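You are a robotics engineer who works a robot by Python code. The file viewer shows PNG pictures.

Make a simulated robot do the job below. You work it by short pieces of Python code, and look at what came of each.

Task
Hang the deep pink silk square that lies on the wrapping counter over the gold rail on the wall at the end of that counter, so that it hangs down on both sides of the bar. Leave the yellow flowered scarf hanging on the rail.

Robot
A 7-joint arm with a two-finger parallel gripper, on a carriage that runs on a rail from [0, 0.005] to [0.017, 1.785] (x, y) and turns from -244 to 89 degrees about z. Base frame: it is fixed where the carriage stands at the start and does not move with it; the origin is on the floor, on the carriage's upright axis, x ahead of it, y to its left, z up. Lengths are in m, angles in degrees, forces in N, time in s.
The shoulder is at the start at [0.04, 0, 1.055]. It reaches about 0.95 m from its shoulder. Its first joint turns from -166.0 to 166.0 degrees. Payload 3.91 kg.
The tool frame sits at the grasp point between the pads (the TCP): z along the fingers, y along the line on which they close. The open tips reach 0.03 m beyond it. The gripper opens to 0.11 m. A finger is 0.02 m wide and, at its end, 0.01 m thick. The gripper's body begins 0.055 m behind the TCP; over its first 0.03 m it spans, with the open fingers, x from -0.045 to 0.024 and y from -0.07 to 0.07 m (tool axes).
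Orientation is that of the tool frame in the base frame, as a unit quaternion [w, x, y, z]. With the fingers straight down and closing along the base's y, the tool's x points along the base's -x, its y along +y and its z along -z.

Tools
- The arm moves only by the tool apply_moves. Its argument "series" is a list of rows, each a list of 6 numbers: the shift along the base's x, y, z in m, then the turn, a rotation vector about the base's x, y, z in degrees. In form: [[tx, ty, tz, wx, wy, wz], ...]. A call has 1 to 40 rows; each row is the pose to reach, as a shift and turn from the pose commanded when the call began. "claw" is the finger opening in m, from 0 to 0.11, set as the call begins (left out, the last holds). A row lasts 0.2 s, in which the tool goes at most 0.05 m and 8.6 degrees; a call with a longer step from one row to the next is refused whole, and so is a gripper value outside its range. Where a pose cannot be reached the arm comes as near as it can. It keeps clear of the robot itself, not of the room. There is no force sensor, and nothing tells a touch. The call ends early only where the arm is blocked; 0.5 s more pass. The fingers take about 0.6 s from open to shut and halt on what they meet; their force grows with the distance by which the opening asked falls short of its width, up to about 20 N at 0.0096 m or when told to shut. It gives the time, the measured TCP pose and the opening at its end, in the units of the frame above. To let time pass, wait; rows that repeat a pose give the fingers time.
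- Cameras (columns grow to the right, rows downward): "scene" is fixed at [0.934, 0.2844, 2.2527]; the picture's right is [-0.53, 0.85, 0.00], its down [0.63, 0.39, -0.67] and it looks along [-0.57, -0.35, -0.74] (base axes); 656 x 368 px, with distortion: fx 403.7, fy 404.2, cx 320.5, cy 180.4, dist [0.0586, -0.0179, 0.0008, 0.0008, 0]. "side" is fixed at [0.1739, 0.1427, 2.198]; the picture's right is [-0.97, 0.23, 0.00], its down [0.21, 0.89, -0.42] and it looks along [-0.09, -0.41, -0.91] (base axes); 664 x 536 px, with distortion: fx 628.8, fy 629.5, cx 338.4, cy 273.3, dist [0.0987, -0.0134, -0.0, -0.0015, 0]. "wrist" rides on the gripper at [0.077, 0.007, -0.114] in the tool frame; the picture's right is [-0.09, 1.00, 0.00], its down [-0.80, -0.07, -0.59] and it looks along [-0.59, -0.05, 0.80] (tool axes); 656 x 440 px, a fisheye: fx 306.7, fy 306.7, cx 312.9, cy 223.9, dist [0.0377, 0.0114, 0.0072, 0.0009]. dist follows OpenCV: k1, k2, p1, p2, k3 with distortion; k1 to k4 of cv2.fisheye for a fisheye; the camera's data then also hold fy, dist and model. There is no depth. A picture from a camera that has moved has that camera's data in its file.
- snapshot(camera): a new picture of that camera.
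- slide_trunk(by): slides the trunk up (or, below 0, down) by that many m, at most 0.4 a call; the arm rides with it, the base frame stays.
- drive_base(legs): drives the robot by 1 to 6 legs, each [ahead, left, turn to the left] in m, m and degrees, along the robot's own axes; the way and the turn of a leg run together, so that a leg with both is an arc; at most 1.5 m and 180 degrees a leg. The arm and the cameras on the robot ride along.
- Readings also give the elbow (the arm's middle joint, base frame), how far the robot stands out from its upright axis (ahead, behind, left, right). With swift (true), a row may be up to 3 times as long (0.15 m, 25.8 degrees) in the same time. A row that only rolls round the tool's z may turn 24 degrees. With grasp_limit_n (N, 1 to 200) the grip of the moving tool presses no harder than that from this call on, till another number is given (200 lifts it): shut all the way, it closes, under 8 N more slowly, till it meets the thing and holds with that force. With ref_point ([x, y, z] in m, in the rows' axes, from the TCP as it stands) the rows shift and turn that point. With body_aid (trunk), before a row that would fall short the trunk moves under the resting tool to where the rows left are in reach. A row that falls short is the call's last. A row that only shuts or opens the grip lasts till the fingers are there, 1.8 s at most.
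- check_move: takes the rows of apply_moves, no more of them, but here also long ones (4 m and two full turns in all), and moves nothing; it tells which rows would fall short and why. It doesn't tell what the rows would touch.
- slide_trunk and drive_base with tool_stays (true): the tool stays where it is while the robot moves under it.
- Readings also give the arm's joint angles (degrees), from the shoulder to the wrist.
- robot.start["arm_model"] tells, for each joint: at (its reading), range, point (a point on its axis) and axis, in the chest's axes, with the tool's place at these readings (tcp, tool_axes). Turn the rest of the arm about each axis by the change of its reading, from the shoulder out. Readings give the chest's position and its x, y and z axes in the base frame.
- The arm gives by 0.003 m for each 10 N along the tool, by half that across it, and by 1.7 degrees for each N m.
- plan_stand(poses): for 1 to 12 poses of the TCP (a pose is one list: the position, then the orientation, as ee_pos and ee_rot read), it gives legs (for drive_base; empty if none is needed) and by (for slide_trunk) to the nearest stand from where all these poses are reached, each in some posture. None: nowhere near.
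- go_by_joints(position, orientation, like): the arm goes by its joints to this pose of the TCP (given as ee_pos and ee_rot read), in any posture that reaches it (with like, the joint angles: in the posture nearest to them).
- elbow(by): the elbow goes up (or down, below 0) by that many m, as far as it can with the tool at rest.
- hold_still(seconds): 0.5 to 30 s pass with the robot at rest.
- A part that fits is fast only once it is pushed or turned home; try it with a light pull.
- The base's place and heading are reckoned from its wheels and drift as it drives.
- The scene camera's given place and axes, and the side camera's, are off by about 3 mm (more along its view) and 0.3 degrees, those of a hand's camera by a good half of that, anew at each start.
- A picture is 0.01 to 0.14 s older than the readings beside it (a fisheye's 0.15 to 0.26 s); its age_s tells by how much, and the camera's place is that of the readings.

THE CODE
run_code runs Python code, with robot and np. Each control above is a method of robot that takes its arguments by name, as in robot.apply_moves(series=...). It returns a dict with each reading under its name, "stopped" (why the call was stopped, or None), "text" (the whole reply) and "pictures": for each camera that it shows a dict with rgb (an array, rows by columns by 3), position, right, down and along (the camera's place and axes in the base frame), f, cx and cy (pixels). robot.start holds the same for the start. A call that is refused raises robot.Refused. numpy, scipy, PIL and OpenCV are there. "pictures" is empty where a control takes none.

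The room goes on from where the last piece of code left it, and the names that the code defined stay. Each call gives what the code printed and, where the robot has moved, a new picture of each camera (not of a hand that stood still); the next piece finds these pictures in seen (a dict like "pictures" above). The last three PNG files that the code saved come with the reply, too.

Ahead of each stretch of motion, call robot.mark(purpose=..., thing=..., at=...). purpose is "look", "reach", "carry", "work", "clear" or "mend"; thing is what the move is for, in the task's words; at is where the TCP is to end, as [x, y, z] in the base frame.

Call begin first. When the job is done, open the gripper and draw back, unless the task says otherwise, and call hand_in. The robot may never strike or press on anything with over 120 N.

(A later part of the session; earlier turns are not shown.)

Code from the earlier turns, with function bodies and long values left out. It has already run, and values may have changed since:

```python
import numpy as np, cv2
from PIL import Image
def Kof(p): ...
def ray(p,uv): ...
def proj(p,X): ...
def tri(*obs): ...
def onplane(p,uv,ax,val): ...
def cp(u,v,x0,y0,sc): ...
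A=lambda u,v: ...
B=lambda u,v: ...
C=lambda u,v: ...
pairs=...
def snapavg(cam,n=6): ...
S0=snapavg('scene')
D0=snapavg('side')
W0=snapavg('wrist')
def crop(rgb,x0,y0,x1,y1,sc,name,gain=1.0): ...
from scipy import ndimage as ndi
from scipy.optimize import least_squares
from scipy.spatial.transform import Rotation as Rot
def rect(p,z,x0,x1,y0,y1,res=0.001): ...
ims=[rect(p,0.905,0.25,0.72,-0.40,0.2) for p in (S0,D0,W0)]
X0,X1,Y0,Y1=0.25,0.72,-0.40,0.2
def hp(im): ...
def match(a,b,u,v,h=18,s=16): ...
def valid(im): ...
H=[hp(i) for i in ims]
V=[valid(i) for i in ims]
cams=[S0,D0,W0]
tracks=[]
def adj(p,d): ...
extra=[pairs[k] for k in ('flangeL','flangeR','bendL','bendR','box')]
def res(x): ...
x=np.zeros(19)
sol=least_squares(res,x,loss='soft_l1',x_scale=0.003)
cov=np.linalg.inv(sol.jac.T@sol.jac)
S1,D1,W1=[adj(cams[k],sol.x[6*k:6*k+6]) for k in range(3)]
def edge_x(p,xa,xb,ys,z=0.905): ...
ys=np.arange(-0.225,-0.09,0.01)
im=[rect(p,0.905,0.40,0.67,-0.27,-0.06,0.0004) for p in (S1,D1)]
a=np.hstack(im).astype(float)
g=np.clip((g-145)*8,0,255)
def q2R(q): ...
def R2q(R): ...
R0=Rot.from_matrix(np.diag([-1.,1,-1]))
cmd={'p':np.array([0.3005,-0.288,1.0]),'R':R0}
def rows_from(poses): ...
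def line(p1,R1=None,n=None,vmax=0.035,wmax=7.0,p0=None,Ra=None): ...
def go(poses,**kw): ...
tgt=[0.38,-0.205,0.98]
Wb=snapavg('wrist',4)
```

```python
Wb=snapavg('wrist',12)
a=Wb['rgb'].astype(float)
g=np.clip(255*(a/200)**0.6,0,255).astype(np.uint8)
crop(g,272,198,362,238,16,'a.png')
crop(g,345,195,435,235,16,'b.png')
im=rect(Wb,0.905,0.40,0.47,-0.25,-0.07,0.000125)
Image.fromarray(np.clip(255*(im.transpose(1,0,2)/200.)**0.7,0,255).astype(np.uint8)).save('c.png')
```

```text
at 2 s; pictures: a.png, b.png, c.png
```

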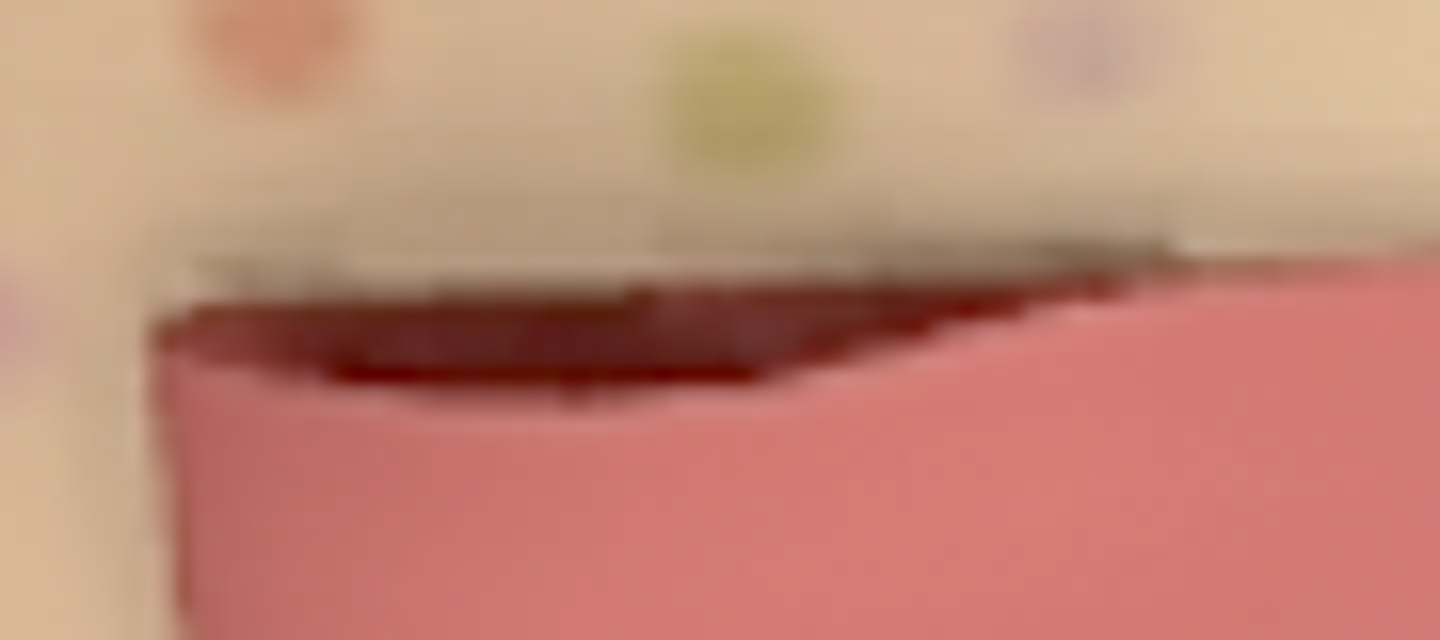

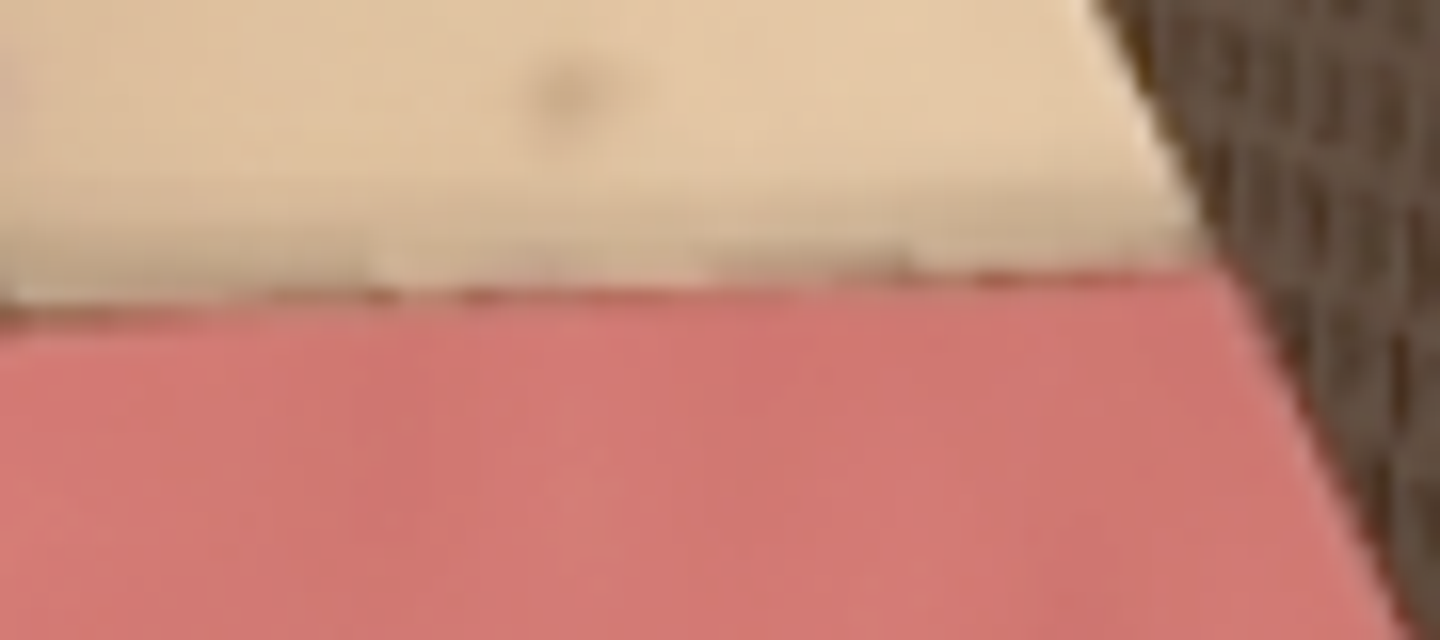

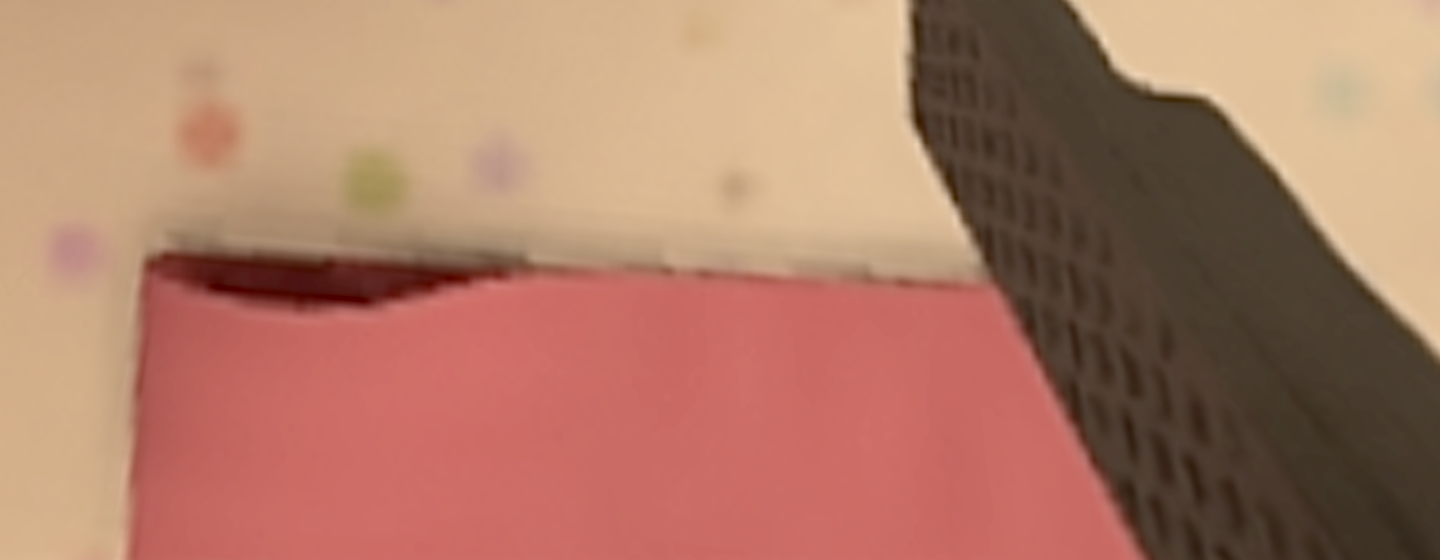

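```python
Sb=snapavg('scene',8);Db=snapavg('side',8)
crop(Sb['rgb'],245,75,365,225,8,'a.png',1.4)
crop(Db['rgb'],205,185,375,330,8,'b.png',1.4)
# add wrist view 2 to the adjustment, with one shared mount error in the tool frame
cams=[S0,D0,W0,Wb]
ims=[rect(p,0.905,X0,X1,Y0,Y1) for p in cams];H=[hp(i) for i in ims];V=[valid(i) for i in ims]
tracks=[]
for ref in (3,0):
 for v in range(60,580,20):
  for u in range(66,430,20):
    if not V[ref][v-17:v+18,u-17:u+18].all(): continue
    if ref==0 and V[3][v-17:v+18,u-17:u+18].all(): continue
    t={ref:(u,v)}
    for k in range(4):
        if k==ref: continue
        m=match(H[ref],H[k],u,v,h=14,s=16)
        if m and V[k][int(m[1])-15:int(m[1])+16,int(m[0])-15:int(m[0])+16].all(): t[k]=m[:2]
    if len(t)>1: tracks.append({k:proj(cams[k],[X0+a*0.001,Y0+b*0.001,0.905])[0] for k,(a,b) in t.items()})
print(len(tracks),[sum(k in t for t in tracks) for k in range(4)])
def res(x):
    cs=[adj(cams[0],x[0:6]),adj(cams[1],x[6:12]),adj(cams[2],x[12:18]+x[19:25]),adj(cams[3],x[12:18]+x[25:31])];z=x[18];r=[]
    for k,(sp,sa) in enumerate([(0.003,0.3),(0.003,0.3),(0.0017,0.17)]):
        r+=list(x[6*k:6*k+3]/sp)+list(x[6*k+3:6*k+6]/np.radians(sa))
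    for k in (19,25): r+=list(x[k:k+3]/0.0006)+list(x[k+3:k+6]/np.radians(0.15))
    for t in tracks:
        pts=np.array([onplane(cs[k],uv,2,z)[:2] for k,uv in t.items()])
        r+=list(((pts-pts.mean(0))/0.0007).ravel())
    for a,b in extra:
        o1,d1=ray(cs[0],a);o2,d2=ray(cs[1],b);n=np.cross(d1,d2);r.append((o1-o2)@n/np.linalg.norm(n)/0.002)
    return np.array(r)
x=np.zeros(31);x[18]=0.905
sol=least_squares(res,x,loss='cauchy',x_scale=0.003)
print(sol.x[:18].reshape(3,6),sol.x[18],sol.x[19:].reshape(2,6),np.median(np.abs(sol.fun[30:])))
cov=np.linalg.inv(sol.jac.T@sol.jac);print('sd z',np.sqrt(cov[18,18]))
dS,dD=sol.x[0:6],sol.x[6:12]
S1,D1=adj(S0,dS),adj(D0,dD)
for k,(a,b) in pairs.items(): print(k,*tri((S1,a),(D1,b)))
```

```text
216 [95, 115, 141, 149]
[[ 0.0009  0.0006 -0.0004 -0.0072 -0.0017 -0.0006]
 [ 0.0006 -0.0008 -0.0038  0.0007  0.0006 -0.0063]
 [-0.0005  0.0001  0.0007 -0.0014 -0.0007  0.0022]] 0.8973712181612289 [[-0.0009 -0.0002  0.0001 -0.0002 -0.0003 -0.0001]
 [ 0.0003  0.0002 -0.     -0.0007 -0.0002  0.0019]] 0.11157441074700308
sd z 0.002467559486361151
c1 [ 0.4353 -0.2308  0.9031] [0.0003, 0.0003]
c2 [ 0.4411 -0.0852  0.8984] [0.0003, 0.0003]
c3 [ 0.6416 -0.0892  0.8977] [0.0003, 0.0003]
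c4 [ 0.6347 -0.2364  0.9027] [0.0005, 0.0005]
flangeL [ 0.2259 -0.4054  1.3367] [0.0005, 0.0005]
flangeR [-0.1936 -0.4004  1.3368] [0.0003, 0.0003]
bendL [ 0.2213 -0.3185  1.3391] [0.0008, 0.0008]
bendR [-0.1901 -0.3189  1.3318] [0.0001, 0.0001]
scarfR [ 0.0487 -0.3113  1.3464] [0.0022, 0.0022]
scarfL [ 0.1999 -0.3182  1.3382] [0.0005, 0.0005]
box [ 0.709  -0.2909  0.9655] [0.0013, 0.0013]
frame [ 0.1075 -0.3922  1.521 ] [0.0022, 0.0022]
at 2 s; pictures: a.png, b.png
```

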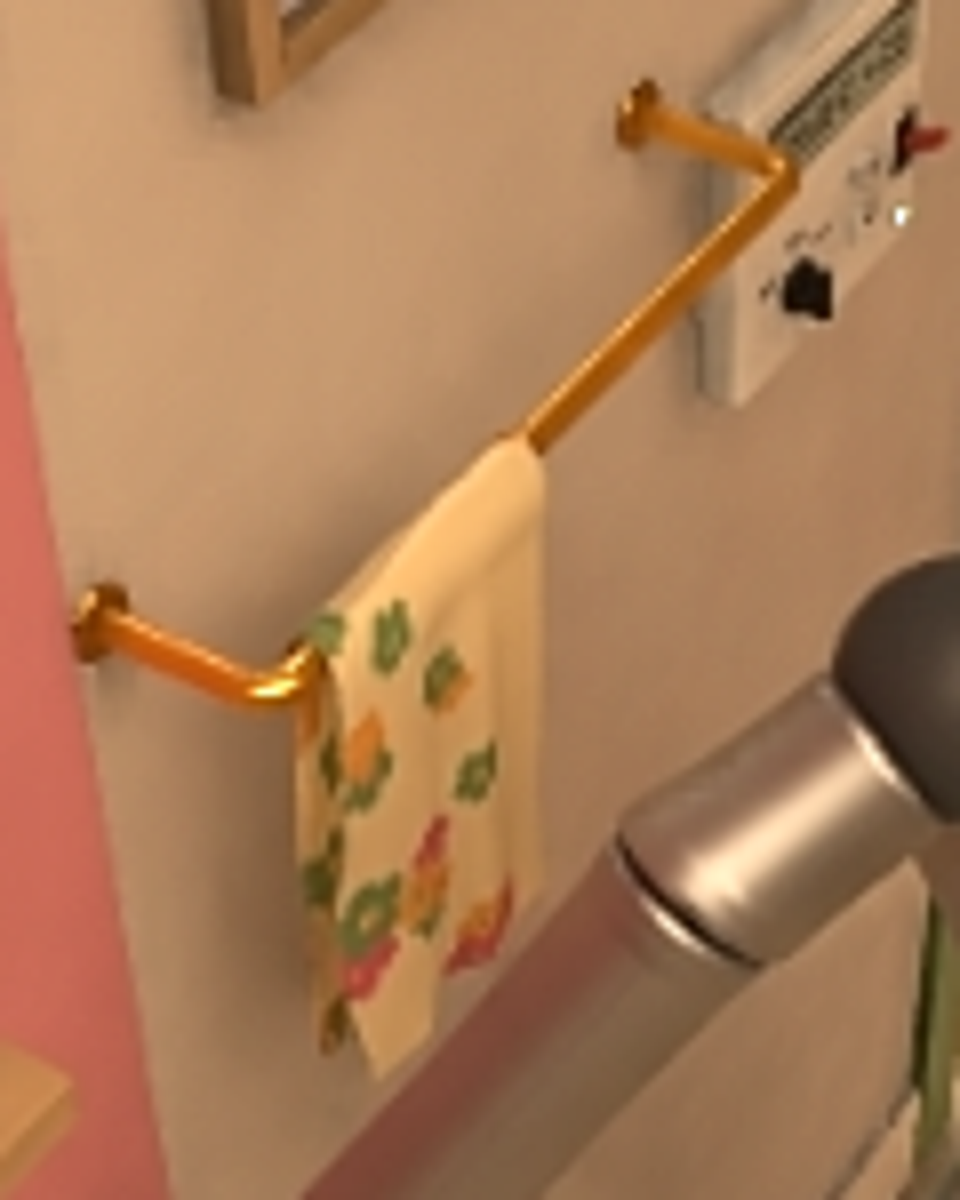

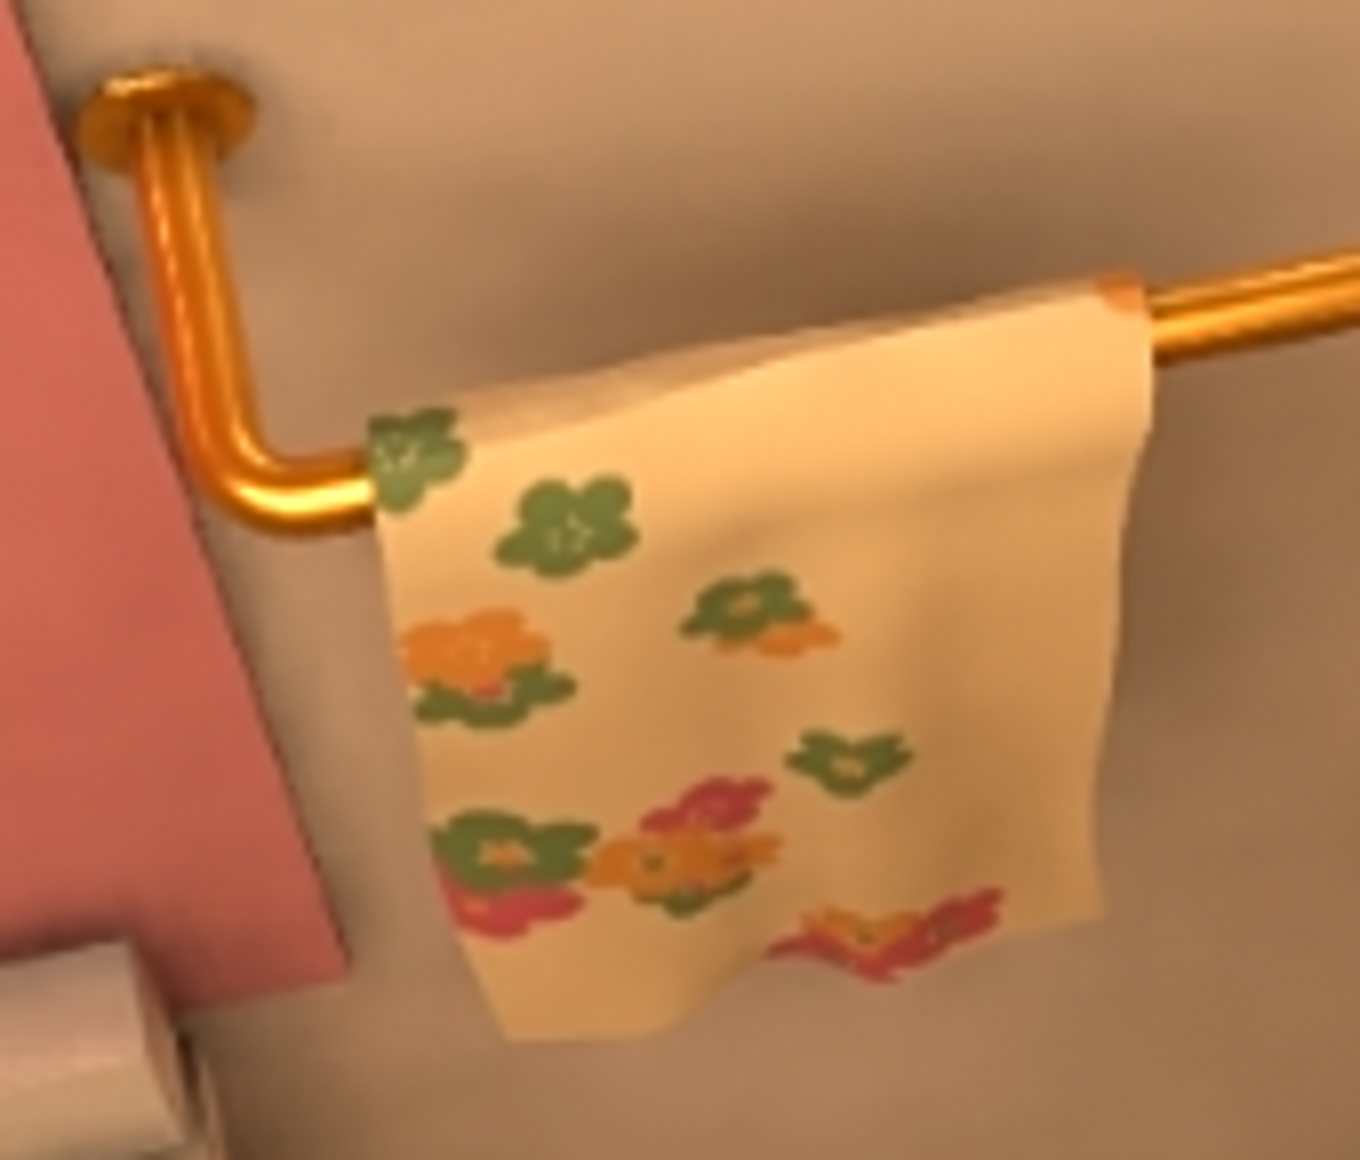

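```python
def Rz(a): return Rot.from_euler('z',a,degrees=True)
def Rx(a): return Rot.from_euler('x',a,degrees=True)
def Rof(yaw,tilt,sgn):
    # sgn=+1: grasp yaw +90, hang yaw 0 ; sgn=-1: grasp yaw -90, hang yaw -180.  yaw = swing from the grasp (0..-90); tilt about the finger-width axis
    base=R0 if sgn>0 else Rz(180)*R0
    return Rz(yaw+90)*Rx(-tilt)*base
for sgn in (1,-1):
    print('----',sgn, Rof(0,0,sgn).as_matrix().round(2).tolist(), Rof(-90,60,sgn).as_matrix().round(2).tolist())
    way=[([0.43,-0.18,0.96],Rz(45*sgn)*R0),([0.468,-0.16,0.93],Rof(0,0,sgn)),([0.468,-0.16,1.13],Rof(0,0,sgn)),([0.33,-0.19,1.30],Rof(-25,20,sgn)),([0.16,-0.21,1.47],Rof(-55,40,sgn)),
     ([-0.065,-0.24,1.56],Rof(-90,55,sgn)),([-0.065,-0.33,1.56],Rof(-90,55,sgn)),([-0.065,-0.32,1.44],Rof(-90,55,sgn)),([-0.065,-0.25,1.39],Rof(-90,55,sgn)),([-0.065,-0.25,1.32],Rof(-90,55,sgn)),([-0.065,-0.17,1.35],Rof(-90,45,sgn))]
    try:
        r=robot.check_move(series=rows_from([(np.array(p),R) for p,R in way]));print(r['text'])
    except robot.Refused as e: print('refused',e)
```

```text
---- 1 [[-0.0, -1.0, 0.0], [-1.0, 0.0, 0.0], [-0.0, 0.0, -1.0]] [[-1.0, 0.0, 0.0], [0.0, 0.5, -0.87], [-0.0, -0.87, -0.5]]
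every row is in reach
---- -1 [[0.0, 1.0, -0.0], [1.0, -0.0, 0.0], [0.0, -0.0, -1.0]] [[1.0, -0.0, 0.0], [-0.0, -0.5, -0.87], [0.0, 0.87, -0.5]]
would fall short: row 6, 7, 8, 9, 10, 11 (row 6: joint 6 at its end (1 is at the shoulder); short by 0.192 m and 256.0 degrees; another posture of the arm reaches the last pose; with body_aid the robot looks for a place from which the rows are in reach)
at 2 s; pictures: scene, wrist, side
```

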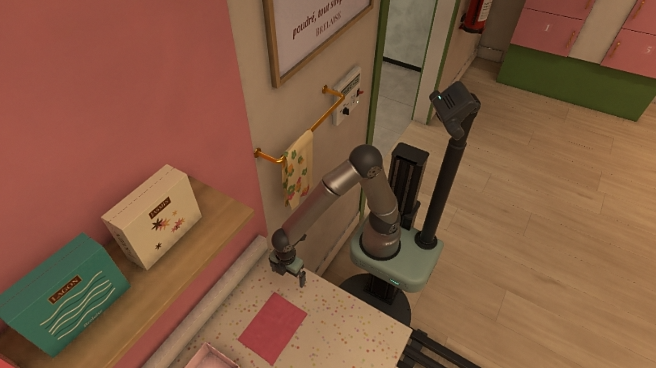

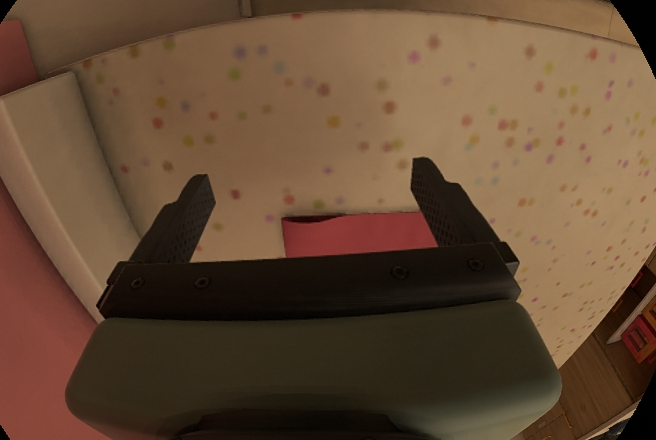

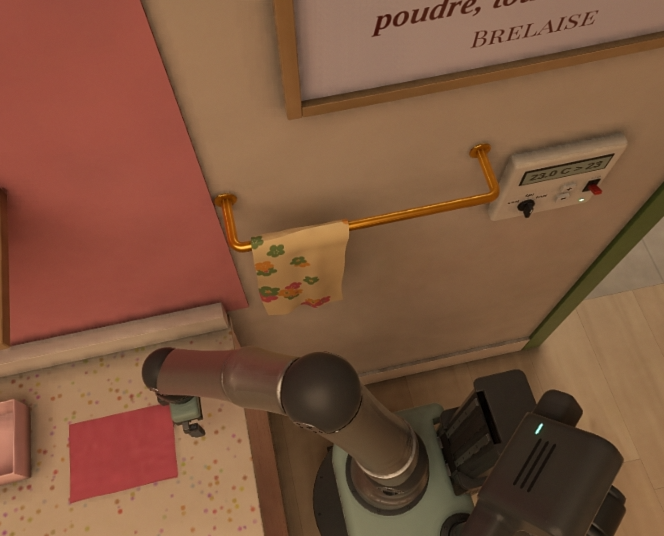

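```python
Rg=Rz(88)*R0
tgt=[0.4675,-0.162,0.952]
robot.mark(purpose='reach',thing='deep pink silk square',at=[0.4675,-0.162,0.928])
r=go(line(tgt,Rg,wmax=8.0),claw=0.042)
Wc=snapavg('wrist',8)
crop(Wc['rgb'],130,20,530,290,3,'a.png',1.5)
```

```text
t: 5.0
ee_pos: [0.4659, -0.1629, 0.9541]
ee_rot: [0.003, -0.695, 0.719, 0.002]
finger_gap: 0.0425
joint angles: [29.3, 22.8, 10.0, 113.7, -5.1, 43.9, -104.5]
elbow: [0.2026, -0.08, 1.3896]
joints allow a turn about the tool's z of: [330.0, -120.0]
trunk travel left (down, up): [-0.5, 0.09]
robot x, y, heading: [-0.0035, 0.0001, -0.1]
stands out: [0.523, 0.209, 1.995, 0.266]
chest position: [0.0005, 0.0005, 1.0551]
chest axes: [[1.0, 0.0, 0.0001], [0.0, 1.0, 0.0], [-0.0001, 0.0, 1.0]]
stopped None err mm [-1.6 -0.9  2.1]
at 5 s; pictures: scene, wrist, side, a.png
```

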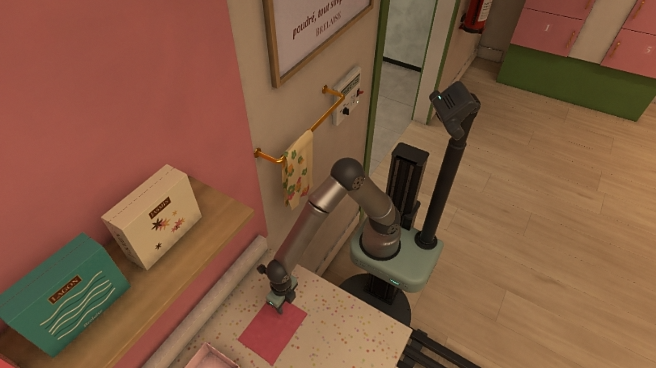

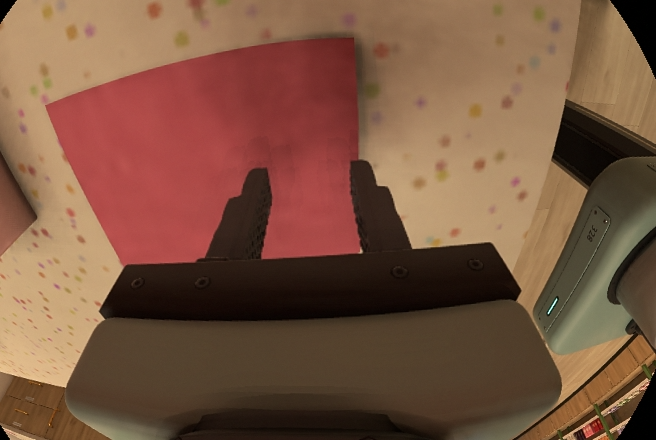

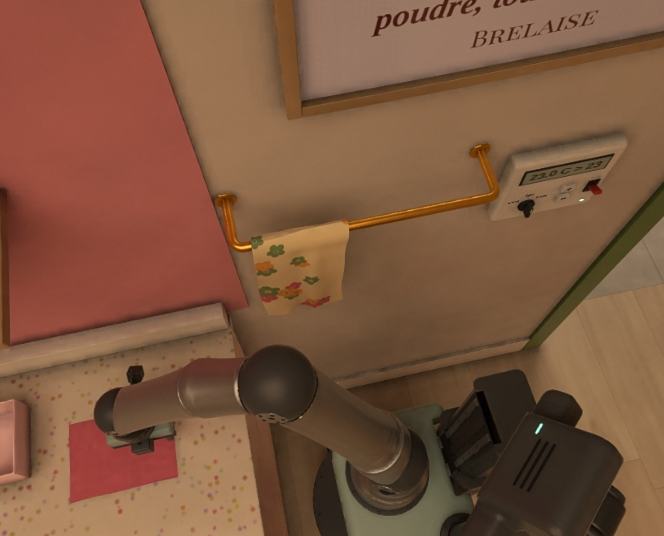

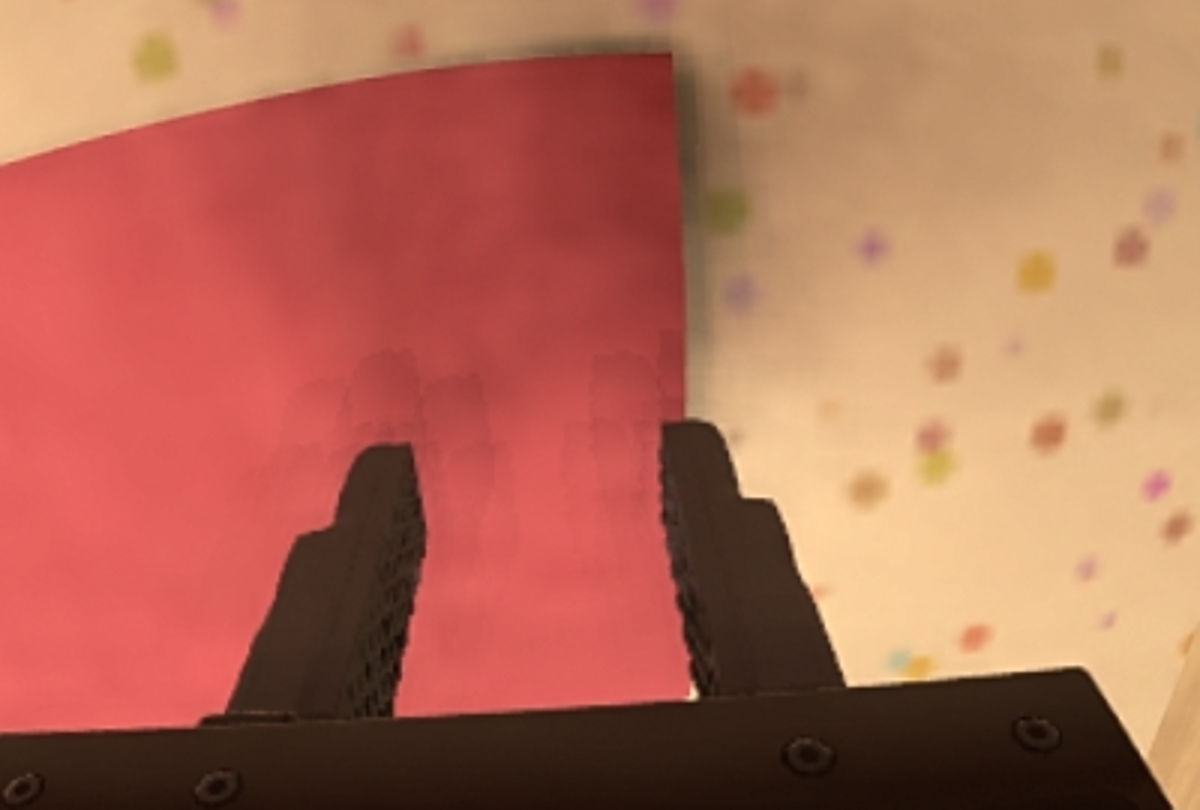

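```python
cams=[S0,D0,W0,Wb,Wc]
ims=[rect(p,0.899,X0,X1,Y0,Y1) for p in cams];H=[hp(i) for i in ims]
def valid(im):
    g=im.astype(float); m=(g[...,1]>75)&(g[...,0]>100)&(g[...,1]/np.maximum(g[...,0],1)>0.70)
    return ndi.binary_closing(m,iterations=5)
V=[valid(i) for i in ims]
tracks=[];used=np.zeros_like(V[0])
for ref in (4,3,0):
 for v in range(56,580,18):
  for u in range(66,440,18):
    if used[v,u] or not V[ref][v-17:v+18,u-17:u+18].all(): continue
    t={ref:(u,v)}
    for k in range(5):
        if k==ref: continue
        m=match(H[ref],H[k],u,v,h=14,s=14)
        if m and V[k][int(m[1])-15:int(m[1])+16,int(m[0])-15:int(m[0])+16].all(): t[k]=m[:2]
    if len(t)>1: used[v,u]=True;tracks.append({k:proj(cams[k],[X0+a*0.001,Y0+b*0.001,0.899])[0] for k,(a,b) in t.items()})
print(len(tracks),[sum(k in t for t in tracks) for k in range(5)])
def adjw(p,m,e=np.zeros(6)):
    M=np.stack([p['right'],p['down'],p['along']],1)
    return adj(p,np.r_[M@m[:3],M@m[3:]]+e)
def res(x):
    cs=[adj(cams[0],x[0:6]),adj(cams[1],x[6:12])]+[adjw(cams[2+i],x[12:18],x[19+6*i:25+6*i]) for i in range(3)];z=x[18];r=[]
    for k,(sp,sa) in enumerate([(0.003,0.3),(0.003,0.3),(0.0017,0.17)]):
        r+=list(x[6*k:6*k+3]/sp)+list(x[6*k+3:6*k+6]/np.radians(sa))
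    for k in (19,25,31): r+=list(x[k:k+3]/0.0007)+list(x[k+3:k+6]/np.radians(0.15))
    for t in tracks:
        pts=np.array([onplane(cs[k],uv,2,z)[:2] for k,uv in t.items()])
        e=((pts-pts.mean(0))/0.0004).ravel()
        r+=list(np.sign(e)*np.sqrt(np.log1p(e*e)))
    for a,b in extra:
        o1,d1=ray(cs[0],a);o2,d2=ray(cs[1],b);n=np.cross(d1,d2);r.append((o1-o2)@n/np.linalg.norm(n)/0.002)
    return np.array(r)
x=np.zeros(37);x[:12]=sol.x[:12];x[18]=0.899
sol2=least_squares(res,x,x_scale=0.003,max_nfev=25)
print(sol2.x[:18].reshape(3,6),sol2.x[18],sol2.x[19:].reshape(3,6),np.median(np.abs(sol2.fun[36:])))
cov=np.linalg.inv(sol2.jac.T@sol2.jac);print('sd z',np.sqrt(cov[18,18]))
dS,dD,dW=sol2.x[0:6],sol2.x[6:12],sol2.x[12:18];zc=sol2.x[18]
S1,D1=adj(S0,dS),adj(D0,dD)
for k,(a,b) in pairs.items(): print(k,*tri((S1,a),(D1,b)))
Wc1=adjw(Wc,dW,sol2.x[31:37]);Wb1=adjw(Wb,dW,sol2.x[25:31])
E=lambda u,v:cp(u,v,130,20,3)
for uv in (E(672,53),E(686,400),E(691,692),(46,104)): print(onplane(Wc1,uv,2,zc+0.002))
print('c1',tri((Wc1,E(672,53)),(Wb1,cp(155,325,272,198,16))))
```

```text
345 [264, 193, 203, 213, 47]
[[ 0.0016  0.0019 -0.0004 -0.0068 -0.0008 -0.    ]
 [ 0.001  -0.0015 -0.0029  0.0023  0.0013 -0.0053]
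 [ 0.0013 -0.0001 -0.0014 -0.0003  0.0011 -0.0015]] 0.8978894452800824 [[-0.0005 -0.0001 -0.0001 -0.001  -0.0007  0.001 ]
 [ 0.0005  0.0003 -0.0001 -0.0017 -0.0007  0.0032]
 [-0.0001 -0.0001  0.0004 -0.001   0.0028 -0.0027]] 0.1788349598593631
sd z 0.0018761060649752919
c1 [ 0.4351 -0.2292  0.9037] [0.0003, 0.0003]
c2 [ 0.4408 -0.0837  0.8989] [0.0003, 0.0003]
c3 [ 0.6413 -0.0875  0.8981] [0.0003, 0.0003]
c4 [ 0.6345 -0.2346  0.903 ] [0.0004, 0.0004]
flangeL [ 0.2262 -0.4042  1.3373] [0.0003, 0.0003]
flangeR [-0.1928 -0.3993  1.3383] [0.0005, 0.0005]
bendL [ 0.2215 -0.3174  1.3398] [0.0006, 0.0006]
bendR [-0.1894 -0.3179  1.3332] [0.0002, 0.0002]
scarfR [ 0.049  -0.3103  1.3473] [0.0024, 0.0024]
scarfL [ 0.2001 -0.3172  1.3388] [0.0007, 0.0007]
box [ 0.7088 -0.2891  0.9657] [0.0013, 0.0013]
frame [ 0.1081 -0.3912  1.5218] [0.002, 0.002]
[ 0.436  -0.2312  0.8999]
[ 0.4379 -0.1651  0.8999]
[ 0.4396 -0.0884  0.8999]
[ 0.6335 -0.2361  0.8999]
c1 (array([ 0.4362, -0.231 ,  0.9006]), [0.0002, 0.0002])
at 5 s; pictures: none, as the robot has not moved
```

```python
tgt=[0.4685,-0.161,0.925]
robot.mark(purpose='reach',thing='deep pink silk square',at=tgt)
r=go(line(tgt,Rg,n=5))
Wd=snapavg('wrist',6)
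crop(Wd['rgb'],200,80,440,270,5,'a.png',1.6)
```

```text
t: 6.6
ee_pos: [0.4669, -0.1624, 0.931]
ee_rot: [-0.001, -0.695, 0.719, 0.002]
finger_gap: 0.0424
joint angles: [28.7, 25.2, 9.5, 114.2, -6.0, 41.3, -103.5]
elbow: [0.2156, -0.0882, 1.3832]
joints allow a turn about the tool's z of: [330.0, -120.0]
trunk travel left (down, up): [-0.5, 0.09]
robot x, y, heading: [-0.0035, 0.0002, -0.1]
stands out: [0.524, 0.209, 1.995, 0.266]
chest position: [0.0006, 0.0013, 1.0549]
chest axes: [[1.0, 0.0, 0.0007], [0.0, 1.0, -0.0003], [-0.0007, 0.0003, 1.0]]
stopped None err mm [-1.6 -1.4  6. ]
at 7 s; pictures: scene, wrist, side, a.png
```

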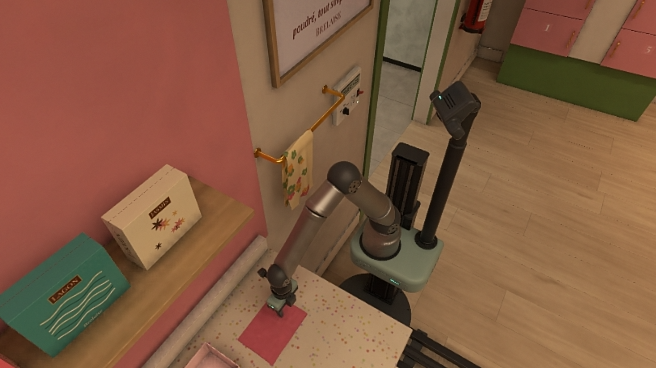

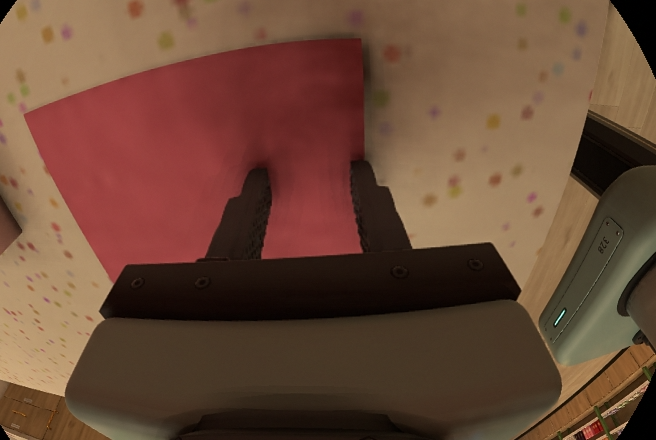

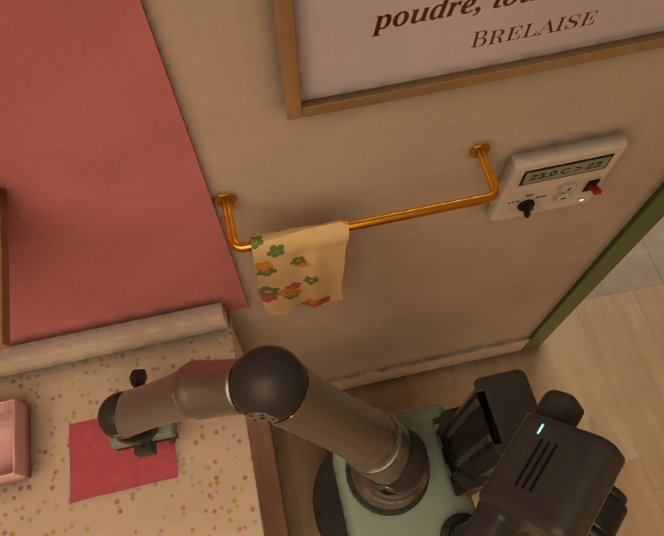

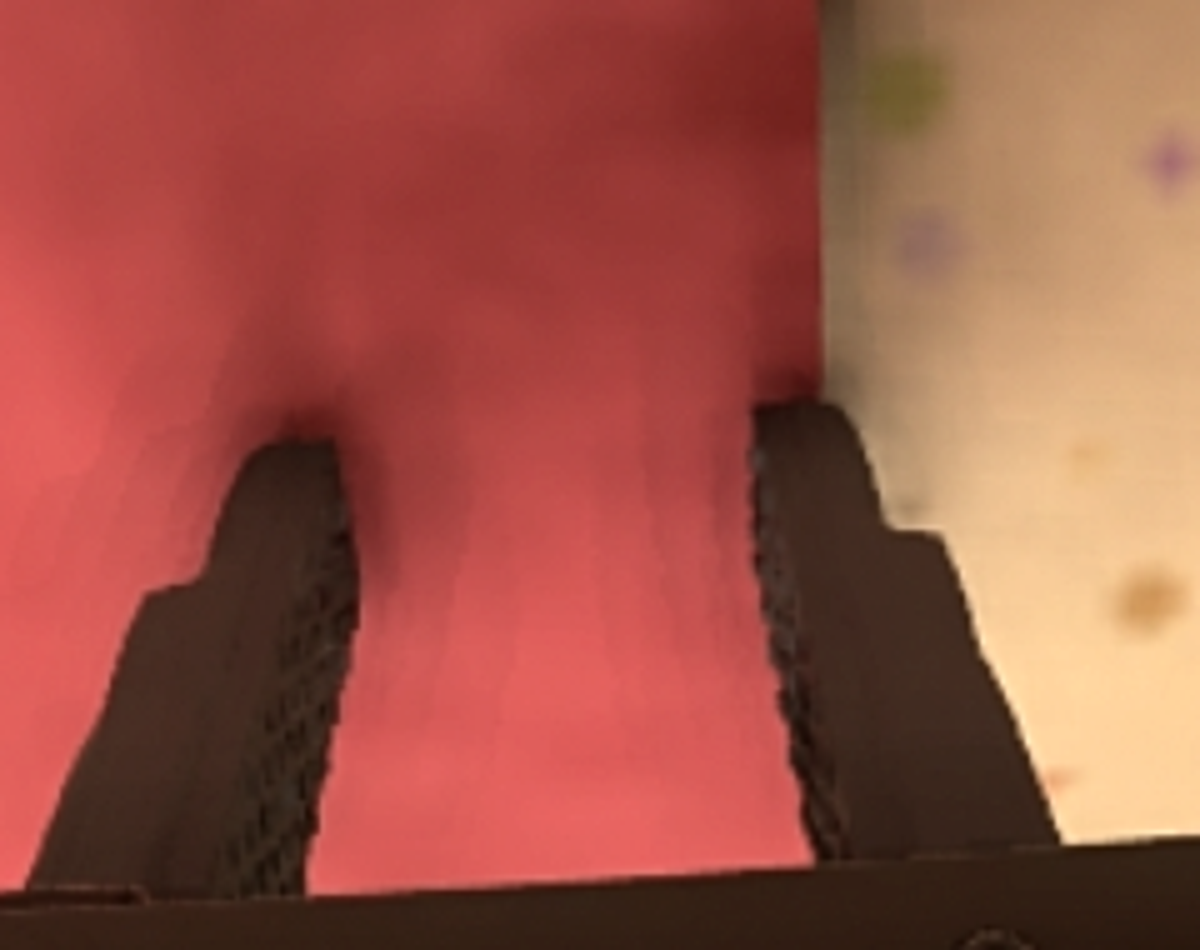

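```python
tgt=np.array([0.4685,-0.161,0.9265])
robot.mark(purpose='reach',thing='deep pink silk square',at=list(tgt))
r=go([(tgt,Rg)]*4,claw=0.0)
We=snapavg('wrist',6)
crop(We['rgb'],160,20,460,270,4,'a.png',1.6)
```

```text
t: 8.0
ee_pos: [0.4695, -0.1614, 0.932]
ee_rot: [0.002, -0.696, 0.718, -0.002]
finger_gap: 0.016
joint angles: [28.6, 25.0, 9.5, 114.4, -6.1, 40.8, -103.5]
elbow: [0.213, -0.0862, 1.3861]
joints allow a turn about the tool's z of: [330.0, -120.0]
trunk travel left (down, up): [-0.5, 0.09]
robot x, y, heading: [-0.0035, 0.0001, -0.1]
stands out: [0.525, 0.209, 1.995, 0.265]
chest position: [0.0007, 0.0012, 1.0547]
chest axes: [[1.0, 0.0, 0.0007], [0.0, 1.0, -0.0002], [-0.0007, 0.0002, 1.0]]
stopped None err mm [ 1.  -0.4  5.5]
at 8 s; pictures: scene, wrist, side, a.png
```

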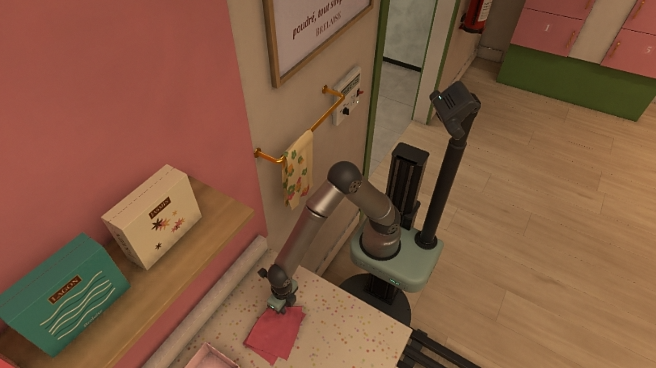

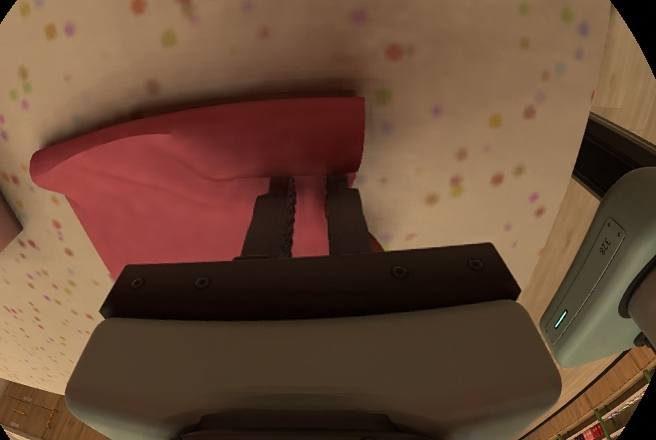

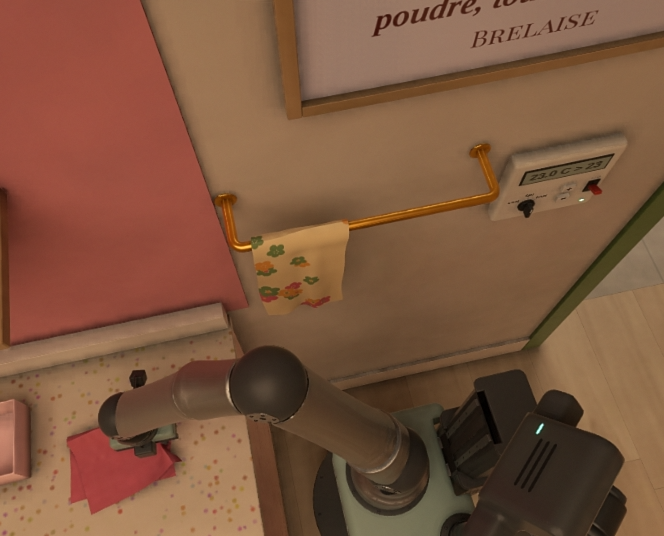

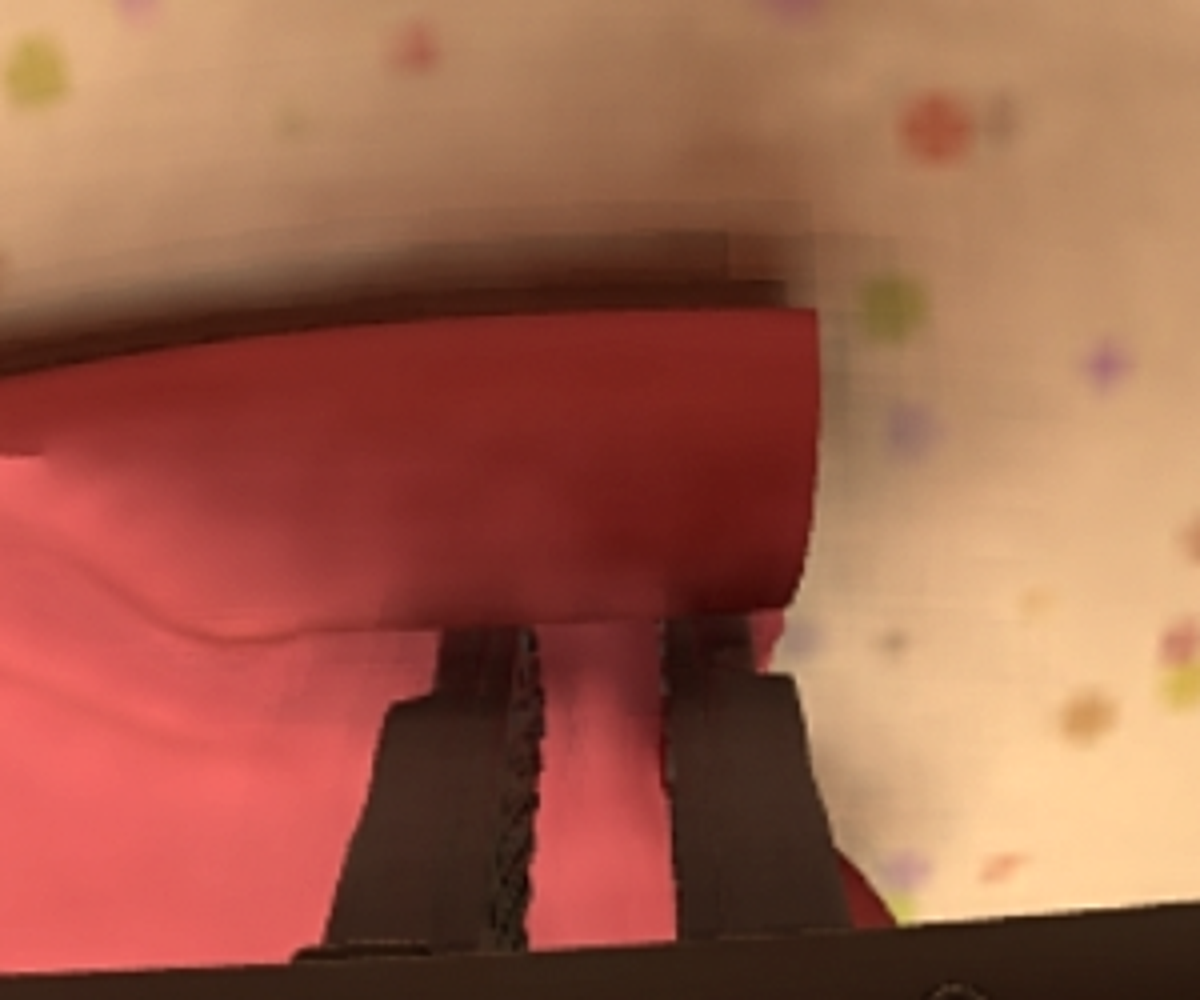

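```python
Se=snapavg('scene',6);De=snapavg('side',6)
crop(Se['rgb'],225,270,325,368,10,'a.png',1.5)
crop(De['rgb'],50,385,200,530,8,'b.png',1.5)
crop(We['rgb'],0,60,440,300,3,'c.png',1.7)
```

```text
at 8 s; pictures: a.png, b.png, c.png
```

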